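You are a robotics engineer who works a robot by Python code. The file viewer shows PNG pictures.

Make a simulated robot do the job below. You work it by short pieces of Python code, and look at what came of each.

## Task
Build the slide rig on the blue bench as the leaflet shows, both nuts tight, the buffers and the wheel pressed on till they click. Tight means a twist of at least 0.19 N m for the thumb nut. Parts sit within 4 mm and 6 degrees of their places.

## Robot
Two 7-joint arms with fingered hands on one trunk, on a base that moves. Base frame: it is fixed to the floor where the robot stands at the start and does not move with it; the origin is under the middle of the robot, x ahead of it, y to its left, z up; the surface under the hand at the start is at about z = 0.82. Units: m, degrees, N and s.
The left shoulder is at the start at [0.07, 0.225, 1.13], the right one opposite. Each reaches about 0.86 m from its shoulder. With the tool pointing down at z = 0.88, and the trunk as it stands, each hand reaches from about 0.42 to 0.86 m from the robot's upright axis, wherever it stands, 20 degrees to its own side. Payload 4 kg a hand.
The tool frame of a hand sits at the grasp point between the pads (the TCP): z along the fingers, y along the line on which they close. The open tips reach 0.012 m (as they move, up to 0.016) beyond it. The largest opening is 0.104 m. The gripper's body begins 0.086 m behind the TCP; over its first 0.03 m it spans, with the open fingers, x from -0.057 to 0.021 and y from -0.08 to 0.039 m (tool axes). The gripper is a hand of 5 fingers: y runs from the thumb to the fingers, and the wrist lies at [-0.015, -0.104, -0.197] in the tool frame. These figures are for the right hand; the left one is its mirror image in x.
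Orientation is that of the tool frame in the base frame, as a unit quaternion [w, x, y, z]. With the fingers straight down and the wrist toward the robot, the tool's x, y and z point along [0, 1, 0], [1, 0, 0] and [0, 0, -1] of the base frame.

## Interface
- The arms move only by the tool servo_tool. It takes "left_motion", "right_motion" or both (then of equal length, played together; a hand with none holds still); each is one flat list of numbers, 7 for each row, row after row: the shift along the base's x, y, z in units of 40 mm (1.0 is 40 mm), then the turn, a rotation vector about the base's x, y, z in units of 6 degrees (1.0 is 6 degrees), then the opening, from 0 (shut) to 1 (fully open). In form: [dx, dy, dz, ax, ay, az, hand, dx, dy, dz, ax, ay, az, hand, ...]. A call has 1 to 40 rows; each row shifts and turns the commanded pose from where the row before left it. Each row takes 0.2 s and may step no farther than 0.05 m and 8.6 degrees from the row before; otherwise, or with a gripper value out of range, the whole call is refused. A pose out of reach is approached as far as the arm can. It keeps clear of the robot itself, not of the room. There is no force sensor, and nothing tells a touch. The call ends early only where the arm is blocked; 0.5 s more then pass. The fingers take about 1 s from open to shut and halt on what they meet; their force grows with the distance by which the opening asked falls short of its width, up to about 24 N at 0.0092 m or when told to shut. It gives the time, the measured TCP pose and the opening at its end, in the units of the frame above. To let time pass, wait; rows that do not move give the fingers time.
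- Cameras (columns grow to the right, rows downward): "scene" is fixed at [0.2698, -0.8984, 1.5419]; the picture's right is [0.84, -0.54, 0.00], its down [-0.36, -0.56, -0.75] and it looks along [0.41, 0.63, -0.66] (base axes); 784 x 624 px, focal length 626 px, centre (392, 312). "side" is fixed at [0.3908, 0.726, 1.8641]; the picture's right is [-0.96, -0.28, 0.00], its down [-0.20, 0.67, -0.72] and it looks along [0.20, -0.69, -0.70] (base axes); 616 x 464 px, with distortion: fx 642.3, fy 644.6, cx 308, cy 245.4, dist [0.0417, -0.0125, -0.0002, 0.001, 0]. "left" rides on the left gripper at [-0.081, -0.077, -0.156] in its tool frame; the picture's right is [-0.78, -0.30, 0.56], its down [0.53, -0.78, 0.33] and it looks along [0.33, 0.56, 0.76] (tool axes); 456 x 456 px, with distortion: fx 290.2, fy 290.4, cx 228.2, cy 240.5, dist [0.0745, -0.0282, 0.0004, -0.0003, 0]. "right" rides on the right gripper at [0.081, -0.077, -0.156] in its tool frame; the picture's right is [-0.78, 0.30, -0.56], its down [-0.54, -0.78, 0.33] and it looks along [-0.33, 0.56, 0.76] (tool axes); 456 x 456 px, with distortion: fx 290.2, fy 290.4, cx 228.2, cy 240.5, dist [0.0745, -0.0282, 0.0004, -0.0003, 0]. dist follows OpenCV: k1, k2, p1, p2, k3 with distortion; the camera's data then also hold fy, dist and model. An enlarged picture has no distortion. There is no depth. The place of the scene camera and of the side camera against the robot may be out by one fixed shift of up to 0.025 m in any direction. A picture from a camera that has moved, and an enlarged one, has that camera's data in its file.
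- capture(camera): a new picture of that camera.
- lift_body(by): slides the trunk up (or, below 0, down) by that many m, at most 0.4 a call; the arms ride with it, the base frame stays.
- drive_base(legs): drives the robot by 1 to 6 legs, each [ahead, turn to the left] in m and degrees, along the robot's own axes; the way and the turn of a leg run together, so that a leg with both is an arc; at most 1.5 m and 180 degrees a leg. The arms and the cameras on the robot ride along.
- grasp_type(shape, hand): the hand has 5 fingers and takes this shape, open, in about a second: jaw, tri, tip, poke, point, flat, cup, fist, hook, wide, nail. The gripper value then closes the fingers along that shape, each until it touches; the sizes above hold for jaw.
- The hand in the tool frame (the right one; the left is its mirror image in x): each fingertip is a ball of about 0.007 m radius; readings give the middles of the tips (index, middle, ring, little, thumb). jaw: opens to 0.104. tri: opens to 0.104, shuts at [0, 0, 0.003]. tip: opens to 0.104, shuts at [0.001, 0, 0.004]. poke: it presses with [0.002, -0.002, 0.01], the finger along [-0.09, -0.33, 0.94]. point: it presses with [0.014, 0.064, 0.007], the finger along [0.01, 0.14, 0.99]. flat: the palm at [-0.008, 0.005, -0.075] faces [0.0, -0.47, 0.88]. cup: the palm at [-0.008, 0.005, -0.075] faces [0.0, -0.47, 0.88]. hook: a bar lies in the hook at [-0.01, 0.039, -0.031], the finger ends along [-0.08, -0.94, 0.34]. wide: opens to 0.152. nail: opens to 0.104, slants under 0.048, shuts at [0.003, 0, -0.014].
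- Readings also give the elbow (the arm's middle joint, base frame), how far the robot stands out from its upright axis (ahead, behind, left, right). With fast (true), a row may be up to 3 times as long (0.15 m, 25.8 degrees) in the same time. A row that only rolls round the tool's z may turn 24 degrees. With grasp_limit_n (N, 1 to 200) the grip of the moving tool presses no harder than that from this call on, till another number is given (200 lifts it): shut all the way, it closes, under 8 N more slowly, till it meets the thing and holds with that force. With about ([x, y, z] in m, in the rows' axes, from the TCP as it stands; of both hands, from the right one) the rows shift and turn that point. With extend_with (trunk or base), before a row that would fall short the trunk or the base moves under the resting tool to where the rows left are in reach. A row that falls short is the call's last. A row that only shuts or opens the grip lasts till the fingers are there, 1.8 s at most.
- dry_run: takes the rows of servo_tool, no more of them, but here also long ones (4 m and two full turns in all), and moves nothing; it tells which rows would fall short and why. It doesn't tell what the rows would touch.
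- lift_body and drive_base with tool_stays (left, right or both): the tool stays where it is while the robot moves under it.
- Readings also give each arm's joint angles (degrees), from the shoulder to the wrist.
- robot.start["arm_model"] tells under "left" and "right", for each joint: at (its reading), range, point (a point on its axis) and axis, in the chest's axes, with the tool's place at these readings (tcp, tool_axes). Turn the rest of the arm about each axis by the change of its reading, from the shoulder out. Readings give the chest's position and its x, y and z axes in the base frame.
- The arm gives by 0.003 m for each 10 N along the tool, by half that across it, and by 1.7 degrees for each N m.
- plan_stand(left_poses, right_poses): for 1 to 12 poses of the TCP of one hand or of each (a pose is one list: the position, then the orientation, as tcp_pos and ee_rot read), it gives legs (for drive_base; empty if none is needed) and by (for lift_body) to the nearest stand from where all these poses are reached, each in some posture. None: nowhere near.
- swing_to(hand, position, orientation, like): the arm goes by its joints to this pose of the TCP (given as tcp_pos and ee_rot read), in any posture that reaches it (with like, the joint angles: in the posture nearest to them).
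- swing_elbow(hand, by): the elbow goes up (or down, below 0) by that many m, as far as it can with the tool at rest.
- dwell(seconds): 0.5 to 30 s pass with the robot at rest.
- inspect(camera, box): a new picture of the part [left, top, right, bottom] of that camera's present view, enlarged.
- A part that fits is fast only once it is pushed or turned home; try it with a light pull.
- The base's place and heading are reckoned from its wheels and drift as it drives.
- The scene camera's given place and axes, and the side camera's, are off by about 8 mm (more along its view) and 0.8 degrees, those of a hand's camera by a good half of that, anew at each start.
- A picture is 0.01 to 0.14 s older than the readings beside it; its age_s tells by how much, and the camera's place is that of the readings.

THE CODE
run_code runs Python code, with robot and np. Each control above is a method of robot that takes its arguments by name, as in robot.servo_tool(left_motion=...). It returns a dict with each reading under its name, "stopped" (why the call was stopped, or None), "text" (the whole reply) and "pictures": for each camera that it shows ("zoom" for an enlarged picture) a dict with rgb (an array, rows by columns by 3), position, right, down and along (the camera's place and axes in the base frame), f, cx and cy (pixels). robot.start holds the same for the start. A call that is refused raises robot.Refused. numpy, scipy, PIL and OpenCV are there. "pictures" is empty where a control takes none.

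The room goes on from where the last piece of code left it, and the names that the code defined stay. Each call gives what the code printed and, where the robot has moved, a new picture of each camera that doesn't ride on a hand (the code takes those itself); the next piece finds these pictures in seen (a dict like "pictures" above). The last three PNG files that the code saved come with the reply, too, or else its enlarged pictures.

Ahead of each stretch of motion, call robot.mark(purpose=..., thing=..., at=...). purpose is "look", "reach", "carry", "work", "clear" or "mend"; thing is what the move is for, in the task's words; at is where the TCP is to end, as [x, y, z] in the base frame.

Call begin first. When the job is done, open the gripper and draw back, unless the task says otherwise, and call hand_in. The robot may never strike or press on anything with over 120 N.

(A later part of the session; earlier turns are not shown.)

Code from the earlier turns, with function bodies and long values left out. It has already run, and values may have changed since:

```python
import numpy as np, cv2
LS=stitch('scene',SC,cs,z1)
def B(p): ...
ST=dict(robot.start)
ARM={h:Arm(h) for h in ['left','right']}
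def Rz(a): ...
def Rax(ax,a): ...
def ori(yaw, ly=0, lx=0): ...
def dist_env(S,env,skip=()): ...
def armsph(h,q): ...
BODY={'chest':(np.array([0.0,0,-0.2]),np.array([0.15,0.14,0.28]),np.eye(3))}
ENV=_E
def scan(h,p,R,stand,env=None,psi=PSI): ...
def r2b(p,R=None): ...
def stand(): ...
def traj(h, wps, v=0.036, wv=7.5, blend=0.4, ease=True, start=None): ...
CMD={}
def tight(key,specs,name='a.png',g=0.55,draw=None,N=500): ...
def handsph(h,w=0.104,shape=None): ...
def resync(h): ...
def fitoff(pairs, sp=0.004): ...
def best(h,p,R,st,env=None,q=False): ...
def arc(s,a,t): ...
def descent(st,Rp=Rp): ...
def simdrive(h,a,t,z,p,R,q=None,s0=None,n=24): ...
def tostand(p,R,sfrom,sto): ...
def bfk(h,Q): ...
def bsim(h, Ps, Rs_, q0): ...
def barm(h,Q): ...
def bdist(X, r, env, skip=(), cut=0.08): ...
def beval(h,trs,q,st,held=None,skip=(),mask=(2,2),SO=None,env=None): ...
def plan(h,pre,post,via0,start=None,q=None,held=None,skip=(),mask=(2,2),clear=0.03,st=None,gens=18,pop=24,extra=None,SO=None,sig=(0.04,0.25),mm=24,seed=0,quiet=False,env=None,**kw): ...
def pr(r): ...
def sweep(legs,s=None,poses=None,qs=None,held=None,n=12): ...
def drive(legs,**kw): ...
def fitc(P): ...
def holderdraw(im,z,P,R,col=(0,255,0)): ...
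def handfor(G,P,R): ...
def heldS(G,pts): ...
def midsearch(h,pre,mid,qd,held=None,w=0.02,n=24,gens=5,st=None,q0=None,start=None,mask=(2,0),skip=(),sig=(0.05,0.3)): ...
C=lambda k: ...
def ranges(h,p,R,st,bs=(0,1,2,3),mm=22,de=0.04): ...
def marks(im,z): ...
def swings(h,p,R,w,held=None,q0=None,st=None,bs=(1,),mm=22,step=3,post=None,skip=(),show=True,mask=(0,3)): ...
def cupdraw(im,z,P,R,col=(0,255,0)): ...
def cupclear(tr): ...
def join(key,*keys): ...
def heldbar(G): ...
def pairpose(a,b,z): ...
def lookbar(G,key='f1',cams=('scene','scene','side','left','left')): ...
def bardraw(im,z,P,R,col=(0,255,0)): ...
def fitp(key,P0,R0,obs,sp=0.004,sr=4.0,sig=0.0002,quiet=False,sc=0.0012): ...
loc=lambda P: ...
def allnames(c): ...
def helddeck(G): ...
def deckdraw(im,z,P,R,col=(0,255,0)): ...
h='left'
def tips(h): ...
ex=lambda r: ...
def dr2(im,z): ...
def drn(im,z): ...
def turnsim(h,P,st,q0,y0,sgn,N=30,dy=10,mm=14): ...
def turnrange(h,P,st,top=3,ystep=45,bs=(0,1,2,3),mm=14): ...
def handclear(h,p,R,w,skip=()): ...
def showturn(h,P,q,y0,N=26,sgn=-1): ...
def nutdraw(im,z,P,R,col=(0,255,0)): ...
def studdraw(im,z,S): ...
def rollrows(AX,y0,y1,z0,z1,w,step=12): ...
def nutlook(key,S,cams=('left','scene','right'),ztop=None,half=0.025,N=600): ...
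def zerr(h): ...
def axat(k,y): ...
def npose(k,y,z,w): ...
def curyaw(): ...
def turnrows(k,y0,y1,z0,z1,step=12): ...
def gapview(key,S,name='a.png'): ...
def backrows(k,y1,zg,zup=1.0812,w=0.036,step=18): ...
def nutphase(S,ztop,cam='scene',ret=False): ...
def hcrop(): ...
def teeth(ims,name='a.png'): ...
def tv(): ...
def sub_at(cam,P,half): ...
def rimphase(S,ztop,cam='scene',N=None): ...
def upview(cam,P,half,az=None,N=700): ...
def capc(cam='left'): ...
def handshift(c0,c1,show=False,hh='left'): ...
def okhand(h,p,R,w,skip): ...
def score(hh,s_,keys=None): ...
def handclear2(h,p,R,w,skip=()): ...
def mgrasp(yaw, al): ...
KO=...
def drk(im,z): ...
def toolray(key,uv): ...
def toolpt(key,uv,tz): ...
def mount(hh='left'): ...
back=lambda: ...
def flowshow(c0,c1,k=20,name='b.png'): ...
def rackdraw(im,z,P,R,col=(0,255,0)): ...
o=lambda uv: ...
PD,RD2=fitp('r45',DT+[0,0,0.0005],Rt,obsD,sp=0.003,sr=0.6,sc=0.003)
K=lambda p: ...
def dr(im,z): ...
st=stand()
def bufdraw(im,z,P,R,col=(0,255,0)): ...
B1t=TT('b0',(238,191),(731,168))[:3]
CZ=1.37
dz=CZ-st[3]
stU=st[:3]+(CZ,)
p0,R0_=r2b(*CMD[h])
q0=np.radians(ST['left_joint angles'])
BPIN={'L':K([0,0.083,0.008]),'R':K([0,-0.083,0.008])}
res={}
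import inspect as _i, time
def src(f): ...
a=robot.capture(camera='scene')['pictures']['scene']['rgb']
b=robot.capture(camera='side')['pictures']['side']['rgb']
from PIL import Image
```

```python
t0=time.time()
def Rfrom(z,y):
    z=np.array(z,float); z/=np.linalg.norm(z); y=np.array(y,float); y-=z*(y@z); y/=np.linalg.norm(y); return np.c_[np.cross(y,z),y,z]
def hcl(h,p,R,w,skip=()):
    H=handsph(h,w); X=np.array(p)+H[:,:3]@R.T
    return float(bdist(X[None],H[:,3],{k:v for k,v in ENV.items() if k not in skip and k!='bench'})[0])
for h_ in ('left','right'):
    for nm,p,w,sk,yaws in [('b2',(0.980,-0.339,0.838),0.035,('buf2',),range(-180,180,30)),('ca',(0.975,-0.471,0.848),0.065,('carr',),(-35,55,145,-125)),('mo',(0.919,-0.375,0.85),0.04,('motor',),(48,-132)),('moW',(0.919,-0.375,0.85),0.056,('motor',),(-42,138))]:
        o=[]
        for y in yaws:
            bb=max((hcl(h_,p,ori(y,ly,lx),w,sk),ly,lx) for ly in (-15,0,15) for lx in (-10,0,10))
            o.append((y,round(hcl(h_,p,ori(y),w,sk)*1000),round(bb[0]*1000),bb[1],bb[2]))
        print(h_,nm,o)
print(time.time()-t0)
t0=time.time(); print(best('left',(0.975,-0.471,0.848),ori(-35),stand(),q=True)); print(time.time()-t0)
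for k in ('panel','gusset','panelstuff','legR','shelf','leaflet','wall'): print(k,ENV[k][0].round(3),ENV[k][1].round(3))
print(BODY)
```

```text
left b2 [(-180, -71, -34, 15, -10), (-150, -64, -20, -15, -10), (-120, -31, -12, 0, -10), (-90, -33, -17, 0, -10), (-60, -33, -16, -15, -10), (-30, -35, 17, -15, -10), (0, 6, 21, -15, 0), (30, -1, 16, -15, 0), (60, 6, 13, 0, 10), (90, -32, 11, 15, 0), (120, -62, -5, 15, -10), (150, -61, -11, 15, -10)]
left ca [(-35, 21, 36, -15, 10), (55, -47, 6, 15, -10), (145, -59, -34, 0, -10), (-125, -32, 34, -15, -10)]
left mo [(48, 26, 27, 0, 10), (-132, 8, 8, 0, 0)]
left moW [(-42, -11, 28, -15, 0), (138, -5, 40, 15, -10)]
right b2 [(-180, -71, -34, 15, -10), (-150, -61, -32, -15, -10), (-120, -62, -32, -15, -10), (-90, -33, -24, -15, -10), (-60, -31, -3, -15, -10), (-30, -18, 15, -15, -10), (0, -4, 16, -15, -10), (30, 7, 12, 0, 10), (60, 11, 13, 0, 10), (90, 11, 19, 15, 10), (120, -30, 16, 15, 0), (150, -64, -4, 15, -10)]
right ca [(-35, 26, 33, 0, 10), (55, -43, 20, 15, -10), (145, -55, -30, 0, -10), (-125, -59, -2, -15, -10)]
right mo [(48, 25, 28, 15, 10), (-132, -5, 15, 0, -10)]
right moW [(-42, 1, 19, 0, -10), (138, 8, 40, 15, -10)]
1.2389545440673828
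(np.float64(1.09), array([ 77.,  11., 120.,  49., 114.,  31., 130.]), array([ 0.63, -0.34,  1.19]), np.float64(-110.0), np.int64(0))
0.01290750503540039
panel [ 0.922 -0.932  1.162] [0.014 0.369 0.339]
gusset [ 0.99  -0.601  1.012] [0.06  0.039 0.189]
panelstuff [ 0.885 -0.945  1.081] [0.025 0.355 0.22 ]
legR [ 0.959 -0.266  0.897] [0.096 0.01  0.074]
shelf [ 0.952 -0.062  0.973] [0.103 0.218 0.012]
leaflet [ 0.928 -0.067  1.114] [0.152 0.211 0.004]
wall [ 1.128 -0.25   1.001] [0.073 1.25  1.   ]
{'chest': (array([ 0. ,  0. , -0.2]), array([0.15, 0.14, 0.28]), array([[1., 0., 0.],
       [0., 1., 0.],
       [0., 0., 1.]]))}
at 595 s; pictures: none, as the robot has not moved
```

```python
WH=np.array([0.576,-0.326,1.091])
def Rhor(roll,pitch=0,yaw=0):
    # tool z along +u; roll 0: y=+v
    return Rz(yaw)@Rax([0,1,0],pitch)@Rax([1,0,0],roll)@Rfrom([1,0,0],[0,1,0])
TK={}
for h_ in ('left','right'):
    TK[h_,'b1']=[((0.472,0.089,0.838),ori(y)) for y in range(-180,180,45)]
    TK[h_,'b2']=[((0.98,-0.339,0.838),ori(*a)) for a in ([(0,-15,0),(30,-15,0),(60,0,10)] if h_=='left' else [(0,-15,-10),(30,0,10),(90,15,10)])]
    TK[h_,'ca']=[((0.975,-0.471,0.848),ori(*a)) for a in [(-35,0,0),(-35,0,10)]]
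    TK[h_,'mo']=[((0.919,-0.375,0.85),ori(48))]
    TK[h_,'wh']=[((0.784,0.035,0.842),ori(y)) for y in (-90,-60,-30,0,30,60,90)]
    TK[h_,'pL']=[((0.6046,-0.243,1.074),ori(y)) for y in (0,30,-30,180,150,-150)]
    TK[h_,'pR']=[((0.6046,-0.409,1.074),ori(y)) for y in (0,30,-30,180,150,-150)]
    TK[h_,'cT']=[((0.6046,-0.326,1.09),ori(y)) for y in (90,-90)]
    TK[h_,'wT']=[(WH,Rhor(r)) for r in (0,180,20,-20,160,-160)]
for h_ in ('left','right'):
    print(h_,'wh',[round(hcl(h_,p,R,0.06,('wheel','wsock'))*1000) for p,R in TK[h_,'wh']])
def tsc(h_,k,s):
    b=-9
    for p,R in TK[h_,k]:
        b=max(b,best(h_,p,R,s))
        if b>=1: break
    return b
t0=time.time(); RES={}
for u_ in (0.0,0.12,0.24):
  for v_ in (-0.45,-0.3,-0.15):
    for hd in (-30,0,30):
      if time.time()-t0>100: break
      s=(u_,v_,hd,1.36)
      RES[s]={(h_[0]+k):tsc(h_,k,s) for h_,k in [('left','b1'),('left','wh'),('left','wT'),('right','wT'),('left','cT'),('right','cT'),('left','pL'),('right','pR'),('left','mo'),('right','mo'),('right','ca'),('right','b2')]}
      print(s,' '.join('%s %.1f'%(k,max(v,-1)) for k,v in RES[s].items()))
print(time.time()-t0)
```

```text
left wh [10, 21, 26, 39, 40, 17, -24]
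right wh [-24, 17, 40, 39, 26, 21, 10]
(0.0, -0.45, -30, 1.36) lb1 1.6 lwh -1.0 lwT 1.2 rwT 0.2 lcT 1.9 rcT -1.0 lpL 1.2 rpR -0.3 lmo -1.0 rmo -1.0 rca -1.0 rb2 -1.0
(0.0, -0.45, 0, 1.36) lb1 1.5 lwh -1.0 lwT 1.2 rwT 1.5 lcT 2.0 rcT 0.8 lpL 1.7 rpR 1.3 lmo -1.0 rmo -1.0 rca -1.0 rb2 -1.0
(0.0, -0.45, 30, 1.36) lb1 1.3 lwh -1.0 lwT 1.5 rwT 1.1 lcT -1.0 rcT 2.2 lpL 1.0 rpR 1.2 lmo -1.0 rmo -1.0 rca -1.0 rb2 -1.0
(0.0, -0.3, -30, 1.36) lb1 1.7 lwh 1.1 lwT 1.1 rwT 1.0 lcT 1.9 rcT -1.0 lpL 1.0 rpR 0.6 lmo -1.0 rmo -1.0 rca -1.0 rb2 -1.0
(0.0, -0.3, 0, 1.36) lb1 1.1 lwh -1.0 lwT 1.6 rwT 1.5 lcT 1.5 rcT 1.8 lpL 1.8 rpR 1.8 lmo -1.0 rmo -1.0 rca -1.0 rb2 -1.0
(0.0, -0.3, 30, 1.36) lb1 1.5 lwh -1.0 lwT 0.8 rwT 1.0 lcT -1.0 rcT 1.9 lpL 0.3 rpR 1.0 lmo -1.0 rmo -1.0 rca -1.0 rb2 -1.0
(0.0, -0.15, -30, 1.36) lb1 1.7 lwh 1.3 lwT 1.4 rwT 1.6 lcT 2.5 rcT -1.0 lpL 1.4 rpR 1.2 lmo -1.0 rmo -1.0 rca -1.0 rb2 -1.0
(0.0, -0.15, 0, 1.36) lb1 1.2 lwh -1.0 lwT 1.1 rwT 1.4 lcT 0.4 rcT 2.0 lpL 1.3 rpR 1.8 lmo -1.0 rmo -1.0 rca -1.0 rb2 -1.0
(0.0, -0.15, 30, 1.36) lb1 1.5 lwh -1.0 lwT -0.2 rwT 1.0 lcT -1.0 rcT 2.0 lpL -0.8 rpR 1.3 lmo -1.0 rmo -1.0 rca -1.0 rb2 -1.0
(0.12, -0.45, -30, 1.36) lb1 2.3 lwh 1.7 lwT 0.6 rwT 0.5 lcT 0.8 rcT -0.4 lpL 1.1 rpR 0.4 lmo -1.0 rmo -1.0 rca -1.0 rb2 -1.0
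(0.12, -0.45, 0, 1.36) lb1 1.3 lwh 1.0 lwT 0.9 rwT 1.4 lcT 1.7 rcT 1.4 lpL 1.2 rpR 1.3 lmo -1.0 rmo -1.0 rca -1.0 rb2 -1.0
(0.12, -0.45, 30, 1.36) lb1 1.6 lwh -1.0 lwT 1.4 rwT 0.9 lcT 1.0 rcT 1.2 lpL 1.6 rpR 1.3 lmo -1.0 rmo -1.0 rca -1.0 rb2 -1.0
(0.12, -0.3, -30, 1.36) lb1 2.2 lwh 1.5 lwT 0.6 rwT 1.5 lcT 0.9 rcT 0.6 lpL 1.1 rpR 1.1 lmo -1.0 rmo -1.0 rca -1.0 rb2 -1.0
(0.12, -0.3, 0, 1.36) lb1 1.4 lwh 1.1 lwT 1.1 rwT 1.0 lcT 1.9 rcT 1.8 lpL 1.1 rpR 1.0 lmo -1.0 rmo -1.0 rca -1.0 rb2 -1.0
(0.12, -0.3, 30, 1.36) lb1 1.0 lwh -1.0 lwT 1.2 rwT 0.5 lcT 0.3 rcT 0.8 lpL 1.0 rpR 1.0 lmo -1.0 rmo -1.0 rca -1.0 rb2 -1.0
(0.12, -0.15, -30, 1.36) lb1 1.7 lwh 1.5 lwT 1.2 rwT 1.4 lcT 1.4 rcT 1.2 lpL 1.3 rpR 1.8 lmo -1.0 rmo -1.0 rca -1.0 rb2 -1.0
(0.12, -0.15, 0, 1.36) lb1 1.5 lwh 1.8 lwT 1.2 rwT 0.9 lcT 1.0 rcT 1.7 lpL 1.1 rpR 1.0 lmo -1.0 rmo -1.0 rca -1.0 rb2 -1.0
(0.12, -0.15, 30, 1.36) lb1 1.2 lwh -1.0 lwT 0.1 rwT 0.7 lcT -0.9 rcT 1.0 lpL 0.1 rpR 1.3 lmo -1.0 rmo -1.0 rca -1.0 rb2 -1.0
(0.24, -0.45, -30, 1.36) lb1 1.9 lwh 1.2 lwT 0.5 rwT -1.0 lcT 0.0 rcT 0.2 lpL 0.6 rpR 0.7 lmo 1.3 rmo -1.0 rca -1.0 rb2 -1.0
(0.24, -0.45, 0, 1.36) lb1 1.7 lwh 1.8 lwT 0.5 rwT -0.8 lcT 0.9 rcT 1.4 lpL 1.1 rpR 1.1 lmo -1.0 rmo -1.0 rca -1.0 rb2 -1.0
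(0.24, -0.45, 30, 1.36) lb1 1.2 lwh 1.0 lwT 0.9 rwT -0.2 lcT 1.7 rcT 0.9 lpL 1.2 rpR 1.2 lmo -1.0 rmo 1.2 rca 1.2 rb2 1.2
(0.24, -0.3, -30, 1.36) lb1 1.3 lwh 1.5 lwT -0.1 rwT -0.1 lcT 0.9 rcT 1.1 lpL 0.8 rpR 0.9 lmo 1.2 rmo -1.0 rca -1.0 rb2 -1.0
(0.24, -0.3, 0, 1.36) lb1 1.5 lwh 1.5 lwT -1.0 rwT -1.0 lcT 0.9 rcT 0.8 lpL 1.3 rpR 1.2 lmo -1.0 rmo 0.8 rca -1.0 rb2 -1.0
(0.24, -0.3, 30, 1.36) lb1 1.2 lwh 1.1 lwT -0.8 rwT 0.1 lcT 0.8 rcT 0.5 lpL 1.0 rpR 0.6 lmo -1.0 rmo 1.2 rca 1.5 rb2 1.7
(0.24, -0.15, -30, 1.36) lb1 1.1 lwh 1.5 lwT -0.4 rwT 0.9 lcT 0.8 rcT 1.7 lpL 1.4 rpR 1.1 lmo -1.0 rmo -1.0 rca -1.0 rb2 -1.0
(0.24, -0.15, 0, 1.36) lb1 1.5 lwh 1.5 lwT -0.9 rwT 0.5 lcT 1.2 rcT 0.7 lpL 1.2 rpR 1.0 lmo -1.0 rmo 0.5 rca 0.4 rb2 -1.0
(0.24, -0.15, 30, 1.36) lb1 1.2 lwh 0.9 lwT -1.0 rwT 0.6 lcT -0.2 rcT 0.1 lpL 0.3 rpR 0.8 lmo -1.0 rmo 1.3 rca 1.4 rb2 1.5
4.988547086715698
at 595 s; pictures: none, as the robot has not moved
```

```python
st0=stand()
for cz in (1.30,1.36,1.42):
    s=st0[:3]+(cz,)
    print('== chest',cz)
    for nm,p,R in [('b2 0',(0.98,-0.339,0.838),ori(0,-15,0)),('b2 30',(0.98,-0.339,0.838),ori(30,-15,0)),('b2 60',(0.98,-0.339,0.838),ori(60,0,10)),('ca',(0.975,-0.471,0.848),ori(-35,0,5)),('mo',(0.919,-0.375,0.85),ori(48)),
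                   ('pR 0',(0.6046,-0.409,1.074),ori(0)),('pR -30',(0.6046,-0.409,1.074),ori(-30)),('pL 0',(0.6046,-0.243,1.074),ori(0)),('pL -30',(0.6046,-0.243,1.074),ori(-30)),('pL 180',(0.6046,-0.243,1.074),ori(180)),('cT -90',(0.6046,-0.326,1.09),ori(-90)),('cT 90',(0.6046,-0.326,1.09),ori(90))]+[('b1 %d'%y,(0.472,0.089,0.838),ori(y)) for y in range(-180,180,45)]:
        print(nm,ranges('left',p,R,s))
print(np.degrees(ARM['left'].lim).round())
```

```text
== chest 1.3
b2 0 b1 psi -110..-90 best -100 m29 [70, 6, 114, 56, -115, -27, 20]
b2 30 b0 psi -110..135 best -110 m23 [68, 19, 122, 25, 30, 57, -108] | b1 psi -100..135 best -100 m23 [66, 18, 113, 25, -139, -58, 70]
b2 60 none
ca b0 psi -110..-90 best -100 m30 [70, 8, 113, 50, 133, 30, 122] | b1 psi -110..-90 best -100 m31 [70, 8, 113, 50, -47, -30, -58]
mo b0 psi 85..125 best 115 m35 [70, 49, -108, 53, -112, 79, -46] | b1 psi 85..125 best 115 m35 [70, 49, -108, 53, 68, -79, 134]
pR 0 
pR -30 
pL 0 
pL -30 
pL 180 
cT -90 
cT 90 
b1 -180 
b1 -135 b0 psi -125..-125 best -125 m26 [-24, 85, -101, 117, 74, 44, -73] | b1 psi -125..-125 best -125 m26 [-24, 85, -101, 117, -106, -44, 107]
b1 -90 b0 psi -110..-100 best -105 m29 [-26, 74, -109, 114, 91, 78, -54] | b1 psi -110..-100 best -105 m29 [-26, 74, -109, 114, -89, -78, 126] | b2 psi -119..-110 best -115 m29 [124, 106, 106, 114, 86, 69, -54] | b3 psi -119..-110 best -115 m29 [124, 106, 106, 114, -94, -69, 126]
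b1 -45 b2 psi -115..-105 best -110 m26 [116, 118, 115, 117, 103, 85, -37] | b3 psi -115..-105 best -110 m26 [116, 118, 115, 117, -77, -85, 143]
b1 0 
b1 45 
b1 90 
b1 135 
== chest 1.36
b2 0 b0 psi -105..-65 best -100 m30 [62, 12, 117, 40, 51, 27, -142] | b1 psi -105..-65 best -95 m34 [61, 11, 113, 40, -122, -29, 36]
b2 30 none
b2 60 none
ca b0 psi -105..135 best -100 m30 [62, 15, 117, 32, 128, 21, 130] | b1 psi -105..135 best -100 m30 [62, 15, 117, 32, -52, -21, -50]
mo b0 psi 85..130 best 100 m36 [55, 41, -85, 38, -126, 78, -53] | b1 psi 55..130 best 100 m36 [55, 41, -85, 38, 54, -78, 127]
pR 0 
pR -30 
pL 0 
pL -30 
pL 180 
cT -90 
cT 90 
b1 -180 b0 psi -150..-140 best -145 m29 [-11, 82, -96, 114, 58, 3, -84] | b1 psi -145..-140 best -145 m29 [-11, 82, -96, 114, -122, -3, 96] | b2 psi -150..-150 best -150 m28 [142, 99, 113, 114, -38, 2, 10]
b1 -135 b0 psi -130..-119 best -125 m37 [-17, 77, -104, 107, 75, 42, -69] | b1 psi -130..-119 best -125 m37 [-17, 77, -104, 107, -105, -42, 111] | b2 psi -135..-130 best -135 m31 [129, 104, 115, 107, 66, 35, -65] | b3 psi -135..-130 best -135 m31 [129, 104, 115, 107, -114, -35, 115]
b1 -90 b0 psi -115..-100 best -105 m38 [-22, 67, -108, 104, 95, 74, -50] | b1 psi -115..-100 best -105 m38 [-22, 67, -108, 104, -85, -74, 130] | b2 psi -125..-110 best -119 m33 [128, 113, 109, 104, 86, 62, -51] | b3 psi -125..-110 best -119 m33 [128, 113, 109, 104, -94, -62, 129]
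b1 -45 b0 psi -100..-95 best -100 m26 [-39, 58, -88, 107, 112, 89, -31] | b1 psi -100..-100 best -100 m23 [-39, 58, -88, 107, -68, -89, 149] | b2 psi -115..-100 best -100 m25 [141, 122, 92, 107, 112, 89, -31] | b3 psi -115..-100 best -105 m24 [134, 122, 101, 107, -70, -85, 147]
b1 0 
b1 45 
b1 90 
b1 135 b0 psi -165..-150 best -165 m22 [-41, 74, -53, 122, -133, 44, 70] | b1 psi -165..-150 best -165 m22 [-41, 74, -53, 122, 47, -44, -110]
== chest 1.42
b2 0 none
b2 30 none
b2 60 none
ca none
mo none
pR 0 
pR -30 
pL 0 
pL -30 
pL 180 b0 psi 70..105 best 75 m22 [-20, 63, 7, 121, -82, 88, 94] | b1 psi 70..105 best 75 m22 [-20, 63, 7, 121, 98, -88, -86] | b2 psi 115..145 best 115 m22 [-37, 97, 3, 121, -60, 55, 82] | b3 psi 115..135 best 115 m22 [-37, 97, 3, 121, 120, -55, -98]
cT -90 
cT 90 b0 psi 110..110 best 110 m22 [95, 50, -121, 110, -74, 93, 35] | b1 psi 110..110 best 110 m22 [95, 50, -121, 110, 106, -93, -145]
b1 -180 b0 psi -160..-135 best -150 m41 [-22, 72, -81, 102, -27, 5, 1] | b1 psi -160..-135 best -140 m35 [3, 72, -111, 102, -128, -8, 107] | b2 psi -155..-155 best -155 m23 [147, 109, 113, 102, -56, 8, 26]
b1 -135 b0 psi -140..-119 best -125 m44 [-15, 68, -103, 95, 74, 41, -63] | b1 psi -140..-119 best -125 m44 [-15, 68, -103, 95, -106, -41, 117] | b2 psi -145..-135 best -140 m32 [136, 113, 114, 95, 57, 31, -55] | b3 psi -145..-135 best -140 m32 [136, 113, 114, 95, -123, -31, 125]
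b1 -90 b0 psi -119..-95 best -105 m40 [-20, 59, -107, 92, 97, 71, -45] | b1 psi -119..-95 best -110 m37 [-27, 60, -97, 92, -86, -67, 134] | b2 psi -130..-115 best -119 m26 [139, 120, 102, 92, 87, 60, -46] | b3 psi -130..-115 best -119 m26 [139, 120, 102, 92, -93, -60, 134]
b1 -45 b0 psi -105..-90 best -100 m30 [-34, 52, -89, 95, 116, 84, -27]
b1 0 
b1 45 
b1 90 b1 psi -145..-100 best -135 m31 [-32, 55, -60, 112, 23, -76, -136]
b1 135 b0 psi -175..-145 best -165 m34 [-27, 67, -66, 109, -129, 42, 65] | b1 psi -175..-145 best -165 m34 [-27, 67, -66, 109, 51, -42, -115] | b2 psi -170..-170 best -170 m22 [145, 115, 125, 109, -129, 45, 62] | b3 psi -170..-170 best -170 m22 [145, 115, 125, 109, 51, -45, -118]
[[ -66.  170.]
 [ -23.  147.]
 [-147.  147.]
 [   2.  144.]
 [-164.  164.]
 [-115.  115.]
 [-172.  172.]]
at 595 s; pictures: none, as the robot has not moved
```

```python
for cz in (1.35,):
    s=st0[:3]+(cz,)
    for nm,p,R in [('pR %d'%y,(0.6046,-0.409,1.074),ori(y)) for y in (0,-30,30,180)]+[('pR0 -15',(0.6046,-0.409,1.074),ori(0,-15))]+[('pL %d'%y,(0.6046,-0.243,1.074),ori(y)) for y in (0,-30,30,180,-150,150,-135,-120)]+[('cT %d'%y,(0.6046,-0.326,1.09),ori(y)) for y in (-90,90,0,180)]:
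        print(nm,ranges('left',p,R,s,mm=8))
for nm,p in (('pL',(0.6044,-0.2434,1.0735)),('pR',(0.6054,-0.4094,1.0735))):
    print(nm,[(y,handclear2('left',p,ori(y),0.014,('deck',))) for y in range(-180,180,15)])
```

```text
pR 0 b0 psi 105..125 best 115 m18 [108, 41, -127, 126, -111, 95, -26] | b1 psi 105..125 best 115 m17 [108, 41, -127, 126, 69, -95, 154]
pR -30 b0 psi 80..115 best 85 m9 [67, 59, -83, 134, -141, 104, -69] | b1 psi 80..115 best 85 m9 [67, 59, -83, 134, 39, -104, 111]
pR 30 b0 psi 110..130 best 119 m17 [110, 34, -130, 114, -90, 95, -6]
pR 180 b0 psi 50..115 best 95 m42 [83, 65, -94, 101, -58, 72, 97] | b1 psi 50..115 best 95 m41 [83, 65, -94, 101, 122, -72, -83] | b2 psi 130..140 best 135 m11 [-55, 134, 22, 101, -19, 52, 69] | b3 psi 130..130 best 130 m9 [-57, 130, 27, 101, 155, -54, -106]
pR0 -15 b0 psi 110..130 best 119 m17 [109, 34, -129, 115, -97, 96, -38] | b1 psi 110..130 best 119 m17 [109, 34, -129, 115, 83, -96, 142]
pL 0 
pL -30 
pL 30 
pL 180 b0 psi -145..90 best 70 m17 [-18, 65, 17, 126, -74, 96, 102] | b1 psi -145..90 best 70 m17 [-18, 65, 17, 126, 106, -96, -78] | b2 psi 95..155 best 100 m17 [70, 94, -87, 126, -61, 71, 91] | b3 psi 95..140 best 100 m17 [70, 94, -87, 126, 119, -71, -89]
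pL -150 b0 psi -155..85 best -145 m11 [125, 4, 134, 133, 75, 69, -12] | b1 psi -119..85 best 50 m11 [-21, 44, 33, 133, 93, -101, -56] | b2 psi 80..160 best 85 m11 [123, 112, -132, 133, -75, 69, 119] | b3 psi 80..135 best 85 m11 [123, 112, -132, 133, 105, -69, -61]
pL 150 b0 psi -135..100 best 90 m20 [33, 82, -45, 123, -66, 92, 78] | b1 psi -135..100 best 90 m20 [33, 82, -45, 123, 114, -92, -102] | b2 psi 105..150 best 110 m20 [-45, 103, 24, 123, -56, 76, 69] | b3 psi 105..150 best 110 m20 [-45, 103, 24, 123, 124, -76, -111]
pL -135 
pL -120 
cT -90 
cT 90 b0 psi 100..119 best 115 m17 [112, 49, -130, 114, -63, 94, 34] | b1 psi 100..119 best 115 m17 [112, 49, -130, 114, 117, -94, -146]
cT 0 
cT 180 b0 psi -135..105 best 80 m28 [32, 74, -36, 116, -67, 85, 104] | b1 psi 55..105 best 80 m28 [32, 74, -36, 116, 113, -85, -76] | b2 psi 110..150 best 125 m26 [-39, 118, 13, 116, -35, 54, 78] | b3 psi 110..130 best 119 m23 [-42, 114, 18, 116, 140, -56, -98]
pL [(-180, '2:rail'), (-165, '-1:rail'), (-150, '-4:rail'), (-135, '-4:rail'), (-120, '-4:rail'), (-105, '-4:rail'), (-90, '-4:nutL'), (-75, '-3:nutL'), (-60, '-3:rail'), (-45, '-3:rail'), (-30, '-3:rail'), (-15, '-1:rail'), (0, '1:nutL'), (15, '-2:nutL'), (30, '-5:nutL'), (45, '-6:nutL'), (60, '-7:nutL'), (75, '-6:nutL'), (90, '-4:nutL'), (105, '-6:nutL'), (120, '-6:nutL'), (135, '-6:nutL'), (150, '-4:nutL'), (165, '-2:nutL')]
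pR [(-180, '-1:nutR'), (-165, '-4:nutR'), (-150, '-6:nutR'), (-135, '-8:nutR'), (-120, '-8:nutR'), (-105, '-7:nutR'), (-90, '-6:nutR'), (-75, '-7:nutR'), (-60, '-8:nutR'), (-45, '-7:nutR'), (-30, '-6:nutR'), (-15, '-3:nutR'), (0, '1:nutR'), (15, '-1:rail'), (30, '-3:rail'), (45, '-4:rail'), (60, '-4:rail'), (75, '-5:nutR'), (90, '-6:nutR'), (105, '-5:nutR'), (120, '-4:nutR'), (135, '-3:rail'), (150, '-3:rail'), (165, '-2:rail')]
at 595 s; pictures: none, as the robot has not moved
```

```python
q0=np.radians(ST['left_joint angles'])
for cz in (1.36,):
    s=st0[:3]+(cz,)
    for y in (-180,-150,-120):
        print('--- cz',cz,'yaw',y)
        o=swings('left',(0.472,0.089,0.92),ori(y),0.03,q0=q0,st=s,bs=(0,1,2,3),mm=24,step=2,post=[((0.472,0.089,0.84),ori(y),0.035)],skip=('buf1',))
```

```text
--- cz 1.36 yaw -180
--- cz 1.36 yaw -150
--- cz 1.36 yaw -120
-119 2 [133, 95, 97, 119, 77, 55, -68] m 25 {'hand': 69, 'arm': 218, 'body': 234, 'hb': 119, 'dev': 802, 'sink': 0, 'L': 2332} ('post m 31 hand 61 arm 80', [139, 106, 101, 106, 76, 48, -62])
-119 3 [133, 95, 97, 119, -103, -55, 112] m 25 {'hand': 69, 'arm': 218, 'body': 234, 'hb': 119, 'dev': 817, 'sink': 0, 'L': 2376} ('post m 31 hand 61 arm 80', [139, 106, 101, 106, -104, -48, 118])
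at 595 s; pictures: none, as the robot has not moved
```

```python
for cz in (1.37,1.43):
    s=st0[:3]+(cz,)
    for y in (-180,-150,-120):
        print('--- cz',cz,'yaw',y)
        o=swings('left',(0.472,0.089,0.90),ori(y),0.03,q0=q0,st=s,bs=(0,1),mm=20,step=2,post=[((0.472,0.089,0.84),ori(y),0.035)],skip=('buf1',))
```

```text
--- cz 1.37 yaw -180
--- cz 1.37 yaw -150
-130 0 [6, 86, -126, 118, 72, 33, -80] m 20 {'hand': -36, 'arm': 28, 'body': 227, 'hb': 97, 'dev': 176, 'sink': 52, 'L': 660} ('post m 21 hand 48 arm 80', [6, 76, -125, 108, 75, 35, -76])
-130 1 [6, 86, -126, 118, -108, -33, 100] m 20 {'hand': -39, 'arm': 28, 'body': 227, 'hb': 114, 'dev': 293, 'sink': 54, 'L': 813} ('post m 21 hand 48 arm 80', [6, 76, -125, 108, -105, -35, 104])
--- cz 1.37 yaw -120
-119 0 [-33, 81, -94, 114, 79, 54, -66] m 29 {'hand': -36, 'arm': 13, 'body': 213, 'hb': 75, 'dev': 198, 'sink': 67, 'L': 694} ('post m 35 hand 48 arm 80', [-30, 73, -92, 104, 79, 50, -62])
-119 1 [-33, 81, -94, 114, -101, -54, 114] m 29 {'hand': -41, 'arm': 13, 'body': 213, 'hb': 119, 'dev': 288, 'sink': 65, 'L': 809} ('post m 35 hand 48 arm 80', [-30, 73, -92, 104, -101, -50, 118])
--- cz 1.43 yaw -180
-150 0 [-34, 80, -70, 113, -36, 3, 9] m 31 {'hand': -20, 'arm': 50, 'body': 217, 'hb': 114, 'dev': 238, 'sink': 35, 'L': 764} ('post m 39 hand 48 arm 80', [-25, 71, -77, 100, -39, 7, 11])
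-140 0 [11, 79, -121, 113, 75, 7, -98] m 26 {'hand': -26, 'arm': 53, 'body': 220, 'hb': 100, 'dev': 155, 'sink': 18, 'L': 660} ('post m 20 hand 48 arm 80', [15, 68, -126, 100, 68, 12, -85])
-140 1 [11, 79, -121, 113, -105, -7, 82] m 26 {'hand': -21, 'arm': 53, 'body': 220, 'hb': 114, 'dev': 284, 'sink': 25, 'L': 841} ('post m 20 hand 48 arm 80', [14, 68, -126, 100, -112, -12, 95])
--- cz 1.43 yaw -150
-140 0 [-45, 78, -67, 108, 59, 24, -67] m 21 {'hand': -34, 'arm': 41, 'body': 220, 'hb': 99, 'dev': 187, 'sink': 37, 'L': 705} ('post m 27 hand 48 arm 80', [-35, 69, -72, 95, 48, 22, -55])
-130 0 [-7, 78, -110, 108, 71, 31, -75] m 36 {'hand': -31, 'arm': 46, 'body': 225, 'hb': 102, 'dev': 183, 'sink': 36, 'L': 699} ('post m 36 hand 48 arm 80', [-6, 69, -110, 95, 69, 32, -67])
-140 1 [-45, 78, -67, 108, -121, -24, 113] m 21 {'hand': -32, 'arm': 41, 'body': 220, 'hb': 114, 'dev': 300, 'sink': 31, 'L': 852} ('post m 27 hand 48 arm 80', [-35, 69, -72, 95, -132, -22, 125])
-130 1 [-7, 78, -110, 108, -109, -31, 105] m 36 {'hand': -28, 'arm': 46, 'body': 225, 'hb': 114, 'dev': 300, 'sink': 36, 'L': 852} ('post m 36 hand 48 arm 80', [-6, 69, -110, 95, -111, -32, 113])
--- cz 1.43 yaw -120
-119 0 [-24, 73, -100, 104, 80, 52, -62] m 40 {'hand': -40, 'arm': 32, 'body': 214, 'hb': 95, 'dev': 203, 'sink': 48, 'L': 728} ('post m 44 hand 48 arm 80', [-21, 65, -99, 92, 79, 50, -56])
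-119 1 [-24, 73, -100, 104, -100, -52, 118] m 40 {'hand': -30, 'arm': 32, 'body': 214, 'hb': 119, 'dev': 297, 'sink': 46, 'L': 844} ('post m 44 hand 48 arm 80', [-21, 65, -99, 92, -101, -50, 124])
at 595 s; pictures: none, as the robot has not moved
```

```python
t0=time.time()
B1=np.array([0.4719,0.0886,0.8399])
p_now,R_now=r2b(*CMD['left'])
out=[]
for cz in (1.36,1.43):
    s=st0[:3]+(cz,); dz=cz-st0[3]
    for y in (180,150,-150):
      for via in ([((0.60,-0.15,1.13),ori(180)),((0.55,0.05,1.02),ori(y))],[((0.66,-0.15,1.15),ori(160)),((0.62,0.12,1.05),ori(y))]):
        tr,qe=plan('left',[],[(B1+[0,0,0.05],ori(y),0.035),(B1,ori(y),0.035)],via,start=(p_now+[0,0,dz],R_now,0.027),q=q0,st=s,skip=('buf1',),gens=14,mm=22,sig=(0.06,0.35),quiet=True)
        r=plan.last; print(cz,y,round(plan.cost),end=' '); pr(r); out.append((plan.cost,cz,y,tr,r))
print(time.time()-t0)
```

```text
1.36 180 311 {'m': -13, 'mend': -13, 'hand': 34, 'arm': 80, 'body': 80, 'other': 1000, 'travel': 398, 'jump': 11, 'n': 20, 'e': 0} [ 103.  160. -160.  115.   68.  -69. -141.]
1.36 180 317 {'m': -13, 'mend': -13, 'hand': 35, 'arm': 80, 'body': 80, 'other': 1000, 'travel': 415, 'jump': 9, 'n': 21, 'e': 0} [ 103.  160. -160.  115.   68.  -70. -141.]
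1.36 150 351 {'m': -17, 'mend': -17, 'hand': 35, 'arm': 80, 'body': 80, 'other': 1000, 'travel': 452, 'jump': 11, 'n': 20, 'e': 0} [ 109.  163. -164.  120.   46.  -85. -154.]
1.36 150 354 {'m': -18, 'mend': -18, 'hand': 35, 'arm': 80, 'body': 80, 'other': 1000, 'travel': 426, 'jump': 12, 'n': 20, 'e': 0} [ 108.  161. -165.  120.   47.  -83. -152.]
1.36 -150 298 {'m': -14, 'mend': -13, 'hand': 35, 'arm': 80, 'body': 80, 'other': 1000, 'travel': 368, 'jump': 8, 'n': 19, 'e': 0} [  98.  160. -160.  109.   90.  -53. -136.]
1.36 -150 301 {'m': -13, 'mend': -13, 'hand': 33, 'arm': 80, 'body': 80, 'other': 1000, 'travel': 374, 'jump': 8, 'n': 21, 'e': 0} [  97.  160. -160.  109.   90.  -53. -136.]
1.43 180 200 {'m': 8, 'mend': 15, 'hand': 33, 'arm': 57, 'body': 50, 'other': 1000, 'travel': 496, 'jump': 10, 'n': 28, 'e': 0} [  18.   67. -132.  100.   73.   14.  -88.]
1.43 180 357 {'m': -18, 'mend': -18, 'hand': 35, 'arm': 80, 'body': 80, 'other': 1000, 'travel': 456, 'jump': 9, 'n': 22, 'e': 0} [ 114.  162. -165.  100.   65.  -68. -146.]
1.43 150 157 {'m': 11, 'mend': 19, 'hand': 33, 'arm': 62, 'body': 80, 'other': 1000, 'travel': 499, 'jump': 10, 'n': 25, 'e': 0} [  22.   65. -128.  105.   44.  -12.  -79.]
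1.43 150 171 {'m': 8, 'mend': 20, 'hand': 33, 'arm': 59, 'body': 53, 'other': 1000, 'travel': 476, 'jump': 13, 'n': 24, 'e': 0} [  21.   65. -127.  105.   45.  -13.  -80.]
1.43 -150 336 {'m': -16, 'mend': -16, 'hand': 34, 'arm': 80, 'body': 80, 'other': 1000, 'travel': 399, 'jump': 6, 'n': 22, 'e': 0} [ 110.  163. -163.   95.   87.  -55. -140.]
1.43 -150 344 {'m': -16, 'mend': -16, 'hand': 35, 'arm': 80, 'body': 80, 'other': 1000, 'travel': 447, 'jump': 14, 'n': 24, 'e': 0} [ 110.  163. -163.   95.   86.  -56. -140.]
34.74702715873718
at 595 s; pictures: none, as the robot has not moved
```

```python
def hi(h,p,R,s,bs=(1,),mm=15):
    sc=scan(h,np.array(p,float),R,s)
    if sc is None: return 'none'
    o=[]
    for b in bs:
        ok=np.nonzero((sc['m'][:,b]>mm)&(sc['de']>0.03)&(sc['psi']>0))[0]
        if len(ok):
            v=np.minimum(sc['m'][ok,b]/25,sc['de'][ok]/0.05); i=ok[np.argmax(v)]
            o.append('b%d psi %d..%d best %d m%d de%d %s'%(b,sc['psi'][ok[0]],sc['psi'][ok[-1]],sc['psi'][i],sc['m'][i,b],sc['de'][i]*1000,np.degrees(sc['q'][i,b]).round().astype(int).tolist()))
    return ' | '.join(o)
B2=np.array([0.9797,-0.3387,0.8399])
for cz in (1.24,1.30):
    s=st0[:3]+(cz,); print('==',cz)
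    for a in [(0,-15,0),(10,-15,0),(20,-15,0),(30,-15,0),(45,-10,0),(45,0,10),(60,0,10),(75,10,10),(90,15,0)]:
        print('b2',a,handclear2('left',B2,ori(*a),0.03,('buf2',)),hi('left',B2,ori(*a),s,(0,1)))
    for a in [(-35,0,0),(-35,0,10),(-35,-15,10),(-125,-15,-10),(55,15,-10)]:
        print('ca',a,handclear2('left',(0.975,-0.471,0.85),ori(*a),0.065,('carr',)),hi('left',(0.975,-0.471,0.85),ori(*a),s,(0,1)))
s=st0[:3]+(1.43,)
for nm,p,R in [('pR %d'%y,(0.6046,-0.409,1.0776),ori(y)) for y in (0,180)]+[('pL %d'%y,(0.6046,-0.243,1.0776),ori(y)) for y in (0,180)]+[('cT %d'%y,(0.6046,-0.326,1.09),ori(y)) for y in (-90,90,0,180)]:
    print(nm,hi('left',p,R,s,(0,1),mm=8))
```

```text
== 1.24
b2 (0, -15, 0) 23:motor 
b2 (10, -15, 0) 20:legR b0 psi 125..125 best 125 m21 de31 [84, 57, -125, 60, -114, 67, -86] | b1 psi 125..125 best 125 m21 de31 [84, 57, -125, 60, 66, -67, 94]
b2 (20, -15, 0) 17:legR b0 psi 115..130 best 125 m23 de36 [82, 54, -123, 53, -108, 72, -83] | b1 psi 115..130 best 125 m23 de36 [82, 54, -123, 53, 72, -72, 97]
b2 (30, -15, 0) 15:legR b0 psi 95..130 best 125 m26 de42 [79, 50, -121, 43, -103, 76, -81] | b1 psi 95..130 best 125 m26 de42 [79, 50, -121, 43, 77, -76, 99]
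b2 (45, -10, 0) 11:legR b0 psi 85..135 best 125 m27 de43 [78, 47, -119, 37, -98, 80, -72] | b1 psi 85..135 best 125 m27 de43 [78, 47, -119, 37, 82, -80, 108]
b2 (45, 0, 10) 11:legR b0 psi 95..130 best 125 m24 de51 [80, 51, -122, 53, -112, 80, -50] | b1 psi 95..130 best 125 m24 de51 [80, 51, -122, 53, 68, -80, 130]
b2 (60, 0, 10) 15:motor b0 psi 100..135 best 125 m28 de59 [75, 43, -118, 33, -103, 86, -51] | b1 psi 100..135 best 125 m28 de59 [75, 43, -118, 33, 77, -86, 129]
b2 (75, 10, 10) 16:legR b0 psi 100..135 best 119 m22 de48 [71, 39, -111, 25, -106, 90, -38] | b1 psi 100..135 best 119 m22 de48 [71, 39, -111, 25, 74, -90, 142]
b2 (90, 15, 0) 11:legR b0 psi 95..135 best 125 m27 de59 [75, 43, -118, 30, -93, 87, -24] | b1 psi 95..135 best 100 m17 de38 [66, 44, -88, 30, 63, -93, 155]
ca (-35, 0, 0) 21:wall b0 psi 119..125 best 125 m21 de33 [85, 56, -125, 56, -105, 28, -123] | b1 psi 119..125 best 125 m21 de33 [85, 56, -125, 56, 75, -28, 57]
ca (-35, 0, 10) 32:wall 
ca (-35, -15, 10) 36:wall b0 psi 105..125 best 119 m21 de56 [81, 55, -119, 64, -142, 42, -100] | b1 psi 90..125 best 119 m28 de56 [81, 55, -119, 64, 38, -42, 80]
ca (-125, -15, -10) 34:gusset none
ca (55, 15, -10) 6:gusset b0 psi 80..130 best 90 m32 de41 [67, 42, -80, 35, -127, 76, -50] | b1 psi 80..130 best 90 m32 de41 [67, 42, -80, 35, 53, -76, 130]
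== 1.3
b2 (0, -15, 0) 23:motor b0 psi 130..135 best 135 m15 de32 [79, 54, -131, 56, -114, 53, -86] | b1 psi 130..135 best 135 m15 de32 [79, 54, -131, 56, 66, -53, 94]
b2 (10, -15, 0) 20:legR b0 psi 105..135 best 130 m23 de39 [74, 51, -123, 49, -112, 60, -85] | b1 psi 105..135 best 130 m23 de39 [74, 51, -123, 49, 68, -60, 95]
b2 (20, -15, 0) 17:legR b0 psi 80..135 best 130 m25 de49 [72, 47, -121, 40, -105, 65, -85] | b1 psi 75..135 best 130 m25 de49 [72, 47, -121, 40, 75, -65, 95]
b2 (30, -15, 0) 15:legR b0 psi 80..140 best 90 m24 de49 [57, 42, -72, 27, -136, 78, -90] | b1 psi 59..140 best 85 m24 de49 [55, 42, -66, 27, 39, -79, 89]
b2 (45, -10, 0) 11:legR none
b2 (45, 0, 10) 11:legR b0 psi 90..135 best 125 m32 de62 [68, 44, -115, 39, -113, 75, -53] | b1 psi 85..135 best 125 m32 de62 [68, 44, -115, 39, 67, -75, 127]
b2 (60, 0, 10) 15:motor none
b2 (75, 10, 10) 16:legR none
b2 (90, 15, 0) 11:legR none
ca (-35, 0, 0) 21:wall b0 psi 80..135 best 130 m23 de42 [75, 50, -123, 45, -100, 22, -125] | b1 psi 80..135 best 130 m23 de42 [75, 50, -123, 45, 80, -22, 55]
ca (-35, 0, 10) 32:wall b0 psi 125..135 best 130 m17 de33 [74, 54, -124, 55, -147, 22, -80] | b1 psi 125..135 best 130 m23 de33 [74, 54, -124, 55, 33, -22, 100]
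ca (-35, -15, 10) 36:wall b0 psi 115..135 best 130 m21 de71 [75, 48, -125, 53, -143, 35, -91] | b1 psi 85..135 best 119 m35 de66 [69, 50, -112, 53, 34, -38, 82]
ca (-125, -15, -10) 34:gusset none
ca (55, 15, -10) 6:gusset none
pR 0 b0 psi 95..125 best 110 m19 de178 [92, 41, -123, 120, -123, 95, -24] | b1 psi 95..125 best 110 m16 de178 [92, 41, -123, 120, 57, -95, 156]
pR 180 b0 psi 45..119 best 100 m48 de177 [76, 62, -98, 96, -59, 65, 90] | b1 psi 45..119 best 95 m47 de177 [68, 62, -88, 96, 116, -68, -88]
pL 0 
pL 180 b0 psi 55..105 best 75 m23 de178 [-20, 63, 6, 121, -83, 88, 93] | b1 psi 55..105 best 75 m23 de178 [-20, 63, 6, 121, 97, -88, -87]
cT -90 
cT 90 b0 psi 95..119 best 110 m22 de171 [93, 50, -121, 109, -75, 92, 35] | b1 psi 95..119 best 110 m22 de171 [93, 50, -121, 109, 105, -92, -145]
cT 0 
cT 180 b0 psi 50..115 best 80 m33 de199 [21, 68, -34, 111, -76, 81, 97] | b1 psi 50..115 best 80 m33 de199 [21, 68, -34, 111, 104, -81, -83]
at 595 s; pictures: none, as the robot has not moved
```

```python
for y in (0,10,20,30,40,50,60):
    print(y,[(ly,lx,handclear2('left',B2,ori(y,ly,lx),0.028,('buf2',))) for ly,lx in ((0,0),(-5,0),(-8,0),(-10,0),(0,4),(-5,4))])
tight('k',[('scene',B2-[0,0,0.008],0.025),('scene',np.array([0.919,-0.375,0.845]),0.04),('scene',np.array([0.975,-0.471,0.84]),0.045)],'a.png',draw=lambda im,z:bufdraw(im,z,B2,np.eye(3)),N=560)
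print(ENV['motor'],ENV['carr'])
```

```text
0 [(0, 0, '6:shelf'), (-5, 0, '14:legR'), (-8, 0, '18:legR'), (-10, 0, '20:legR'), (0, 4, '5:shelf'), (-5, 4, '14:legR')]
10 [(0, 0, '2:legR'), (-5, 0, '10:legR'), (-8, 0, '14:legR'), (-10, 0, '16:legR'), (0, 4, '3:legR'), (-5, 4, '11:legR')]
20 [(0, 0, '0:legR'), (-5, 0, '7:legR'), (-8, 0, '11:legR'), (-10, 0, '13:legR'), (0, 4, '2:legR'), (-5, 4, '9:legR')]
30 [(0, 0, '-1:legR'), (-5, 0, '6:legR'), (-8, 0, '10:legR'), (-10, 0, '11:legR'), (0, 4, '2:legR'), (-5, 4, '9:legR')]
40 [(0, 0, '0:legR'), (-5, 0, '6:legR'), (-8, 0, '9:legR'), (-10, 0, '11:legR'), (0, 4, '4:legR'), (-5, 4, '10:legR')]
50 [(0, 0, '2:legR'), (-5, 0, '7:legR'), (-8, 0, '10:legR'), (-10, 0, '12:legR'), (0, 4, '7:legR'), (-5, 4, '12:legR')]
60 [(0, 0, '6:legR'), (-5, 0, '9:wall'), (-8, 0, '2:wall'), (-10, 0, '-3:wall'), (0, 4, '12:legR'), (-5, 4, '15:legR')]
(array([ 0.919, -0.375,  0.844]), array([0.0195, 0.0095, 0.0215]), array([[ 0.7431,  0.6691,  0.    ],
       [-0.6691,  0.7431, -0.    ],
       [-0.    ,  0.    ,  1.    ]])) (array([ 0.975, -0.471,  0.839]), array([0.0235, 0.022 , 0.016 ]), array([[ 0.8192,  0.5736,  0.    ],
       [-0.5736,  0.8192, -0.    ],
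       [-0.    ,  0.    ,  1.    ]]))
at 595 s; pictures: a.png
```

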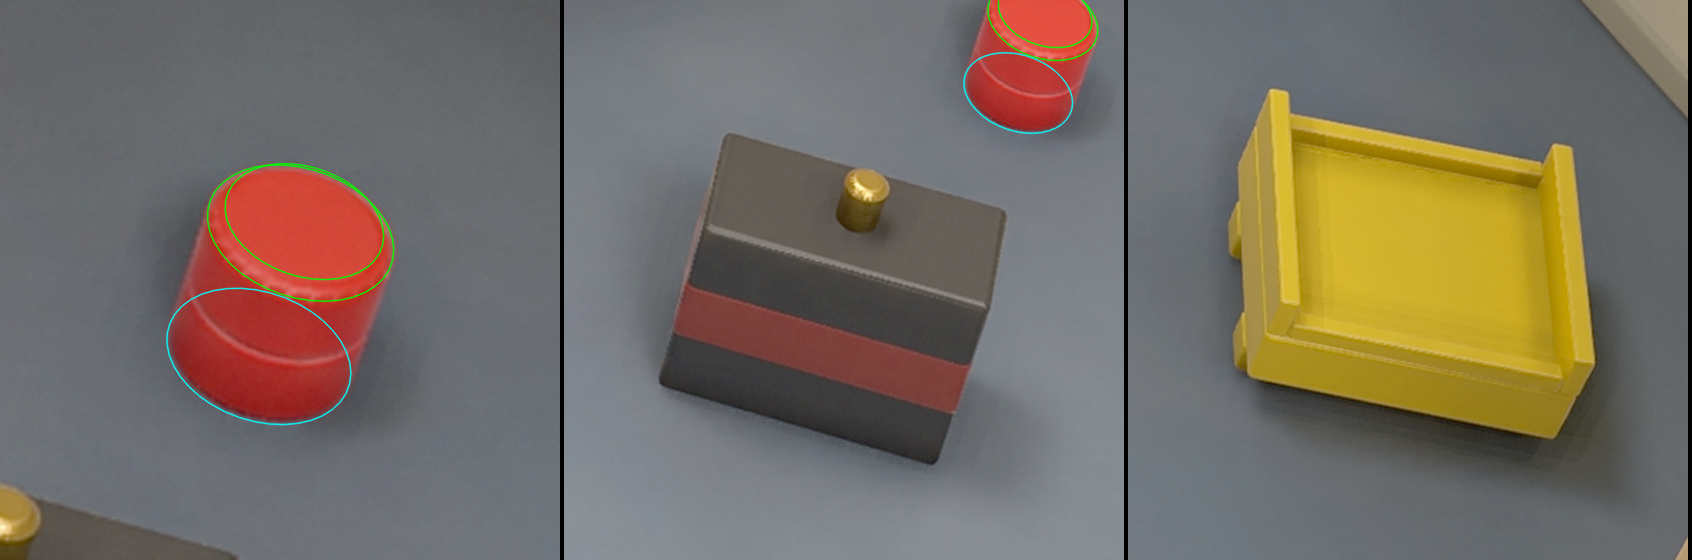

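```python
t0=time.time(); PL={}
for cz,y,ly in ((st0[3],5,-8),(1.33,3,-8),(1.33,8,-10)):
    s=st0[:3]+(cz,); dz=cz-st0[3]; Rp=ori(y,ly)
    tr,qe=plan('left',[],[(B2+[-0.004,-0.012,0.06],Rp,0.03),(B2+[0,0,0.025],Rp,0.03),(B2,Rp,0.03)],[((0.64,-0.33,1.15),ori(150)),((0.80,-0.38,1.14),ori(80)),((0.93,-0.38,1.0),ori(20,-10))],start=(p_now+[0,0,dz],R_now,0.027),q=q0,st=s,skip=('buf2',),gens=20,mm=22,sig=(0.03,0.25),mask=(2,4),quiet=True)
    r=plan.last; print(cz,y,round(plan.cost),end=' '); pr(r); PL[cz,y]=(tr,r)
print(time.time()-t0)
```

```text
1.2761999999999998 5 952 {'m': -82, 'mend': -81, 'hand': 29, 'arm': 32, 'body': 80, 'other': 1000, 'travel': 642, 'jump': 15, 'n': 36, 'e': 0} [  94.   50. -159.   63.   78.  -42. -253.]
1.33 3 912 {'m': -81, 'mend': -81, 'hand': 31, 'arm': 32, 'body': 80, 'other': 1000, 'travel': 611, 'jump': 15, 'n': 34, 'e': 0} [  82.   46. -155.   54.   79.  -37. -253.]
1.33 8 904 {'m': -85, 'mend': -85, 'hand': 30, 'arm': 41, 'body': 80, 'other': 1000, 'travel': 623, 'jump': 15, 'n': 34, 'e': 0} [  79.   46. -149.   49.   83.  -43. -257.]
16.520083904266357
at 595 s; pictures: none, as the robot has not moved
```

```python
t0=time.time(); PL={}
for cz,y,ly in ((st0[3],5,-8),(1.33,3,-8),(1.33,8,-10)):
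  for sd_ in (0,1):
    s=st0[:3]+(cz,); dz=cz-st0[3]; Rp=ori(y,ly)
    tr,qe=plan('left',[],[(B2+[-0.004,-0.012,0.06],Rp,0.03),(B2+[0,0,0.025],Rp,0.03),(B2,Rp,0.03)],[((0.64,-0.35,1.15),ori(-150)),((0.80,-0.42,1.14),ori(-80)),((0.93,-0.40,1.0),ori(-20,-10))],start=(p_now+[0,0,dz],R_now,0.027),q=q0,st=s,skip=('buf2',),gens=20,mm=22,sig=(0.03,0.3),mask=(2,4),quiet=True,seed=sd_)
    r=plan.last; print(cz,y,round(plan.cost),end=' '); pr(r); PL[cz,y,sd_]=(tr,r)
print(time.time()-t0)
```

```text
1.2761999999999998 5 168 {'m': 22, 'mend': 22, 'hand': 31, 'arm': 19, 'body': 80, 'other': 1000, 'travel': 417, 'jump': 8, 'n': 29, 'e': 0} [  80.   60. -125.   63.   60.  -55.  100.]
1.2761999999999998 5 168 {'m': 22, 'mend': 22, 'hand': 37, 'arm': 19, 'body': 80, 'other': 1000, 'travel': 423, 'jump': 8, 'n': 29, 'e': 0} [  80.   60. -125.   63.   60.  -55.  100.]
1.33 3 154 {'m': 22, 'mend': 22, 'hand': 31, 'arm': 24, 'body': 80, 'other': 1000, 'travel': 431, 'jump': 10, 'n': 29, 'e': 0} [  71.   55. -125.   54.   61.  -48.  101.]
1.33 3 154 {'m': 22, 'mend': 22, 'hand': 40, 'arm': 24, 'body': 80, 'other': 1000, 'travel': 435, 'jump': 8, 'n': 29, 'e': 0} [  72.   55. -125.   54.   61.  -48.  101.]
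1.33 8 126 {'m': 22, 'mend': 22, 'hand': 40, 'arm': 34, 'body': 80, 'other': 1000, 'travel': 433, 'jump': 8, 'n': 30, 'e': 0} [  71.   51. -125.   49.   67.  -52.  100.]
1.33 8 126 {'m': 22, 'mend': 22, 'hand': 39, 'arm': 34, 'body': 80, 'other': 1000, 'travel': 433, 'jump': 8, 'n': 30, 'e': 0} [  71.   51. -125.   49.   67.  -52.  100.]
26.922379732131958
at 595 s; pictures: none, as the robot has not moved
```

```python
tr,r=PL[1.33,8,1]; s=st0[:3]+(1.33,)
def armcl(h,q,s):
    A=armsph(h,q); c=np.r_[s[0],s[1],s[3]]; A=np.c_[c+A[:,:3]@Rz(s[2]).T,A[:,3]]
    o=[]
    for i,a in enumerate(A):
        d=dist_env(a[None],ENV); o.append((round(d[0]*1000),d[1],i,a.round(3).tolist()))
    return sorted(o)[:3]
print(armcl('left',r['Q'][-1],s))
for (p,R,w),q in list(zip(tr,r['Q']))[::2]: print(p.round(3),np.degrees(q).round(),handclear2('left',p,R,w,('buf2',)))
Rp=ori(8,-10); pR=np.array([0.6054,-0.4094,1.0776])
tr2,qe=plan('left',[(B2+[0,0,0.025],Rp,0.012),(B2+[-0.004,-0.012,0.06],Rp,0.012)],[(pR+[0,0,0.035],ori(180,-10),0.012),(pR+[0,0,0.014],ori(180,-10),0.012)],[((0.92,-0.40,1.02),ori(-20,-10)),((0.80,-0.42,1.14),ori(-80)),((0.66,-0.41,1.15),ori(-150))],start=(B2,Rp,0.012),q=r['Q'][-1],st=s,skip=('buf2',),gens=14,mm=22,sig=(0.03,0.3),mask=(4,4))
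print(pR, PD, K([0,-0.083,0.018]),K([0,0.083,0.018]))
```

```text
[(34, 'leaflet', 13, [0.852, -0.333, 1.081, 0.038]), (39, 'leaflet', 12, [0.838, -0.312, 1.105, 0.038]), (41, 'leaflet', 14, [0.866, -0.354, 1.058, 0.037])]
[ 0.578 -0.323  1.15 ] [ 109.   75. -109.  118.  130.  -80.  -69.] 70:rackR
[ 0.606 -0.328  1.147] [ 111.   77. -110.  116.  125.  -80.  -60.] 65:rackR
[ 0.639 -0.334  1.143] [ 112.   78. -111.  114.  119.  -80.  -48.] 61:rail
[ 0.673 -0.343  1.139] [ 113.   79. -112.  111.  112.  -79.  -37.] 70:rail
[ 0.712 -0.36   1.137] [ 114.   79. -112.  108.  106.  -76.  -28.] 76:barR
[ 0.75  -0.377  1.134] [ 114.   78. -113.  104.   98.  -74.  -17.] 70:barR
[ 0.789 -0.395  1.131] [ 114.   76. -114.  100.   91.  -72.   -4.] 80:barR
[ 0.827 -0.412  1.128] [ 113.   73. -116.   94.   84.  -70.    8.] 80:PFL
[ 0.855 -0.418  1.101] [ 110.   71. -118.   91.   77.  -67.   23.] 80:PFL
[ 0.878 -0.418  1.064] [ 106.   69. -120.   87.   72.  -64.   39.] 80:PFL
[ 0.902 -0.419  1.027] [ 100.   65. -121.   80.   69.  -63.   55.] 80:PFL
[ 0.925 -0.418  0.989] [  94.   61. -122.   72.   68.  -61.   69.] 65:panelstuff
[ 0.95  -0.388  0.945] [  88.   59. -124.   68.   65.  -60.   85.] 51:wall
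[ 0.973 -0.353  0.898] [  81.   57. -125.   60.   64.  -59.   98.] 28:wall
[ 0.98  -0.339  0.845] [  72.   52. -125.   51.   66.  -52.  100.] 17:legR
left plan cost 126 {'m': 22, 'mend': 39, 'hand': 42, 'arm': 35, 'body': 80, 'other': 1000, 'travel': 447, 'jump': 11, 'n': 31, 'e': 0} qend [  94.   71. -102.  108.  125.  -65.  -88.]
[ 0.6054 -0.4094  1.0776] [ 0.605  -0.3264  1.0596] [ 0.6053 -0.4093  1.078 ] [ 0.6042 -0.2433  1.0772]
at 595 s; pictures: none, as the robot has not moved
```

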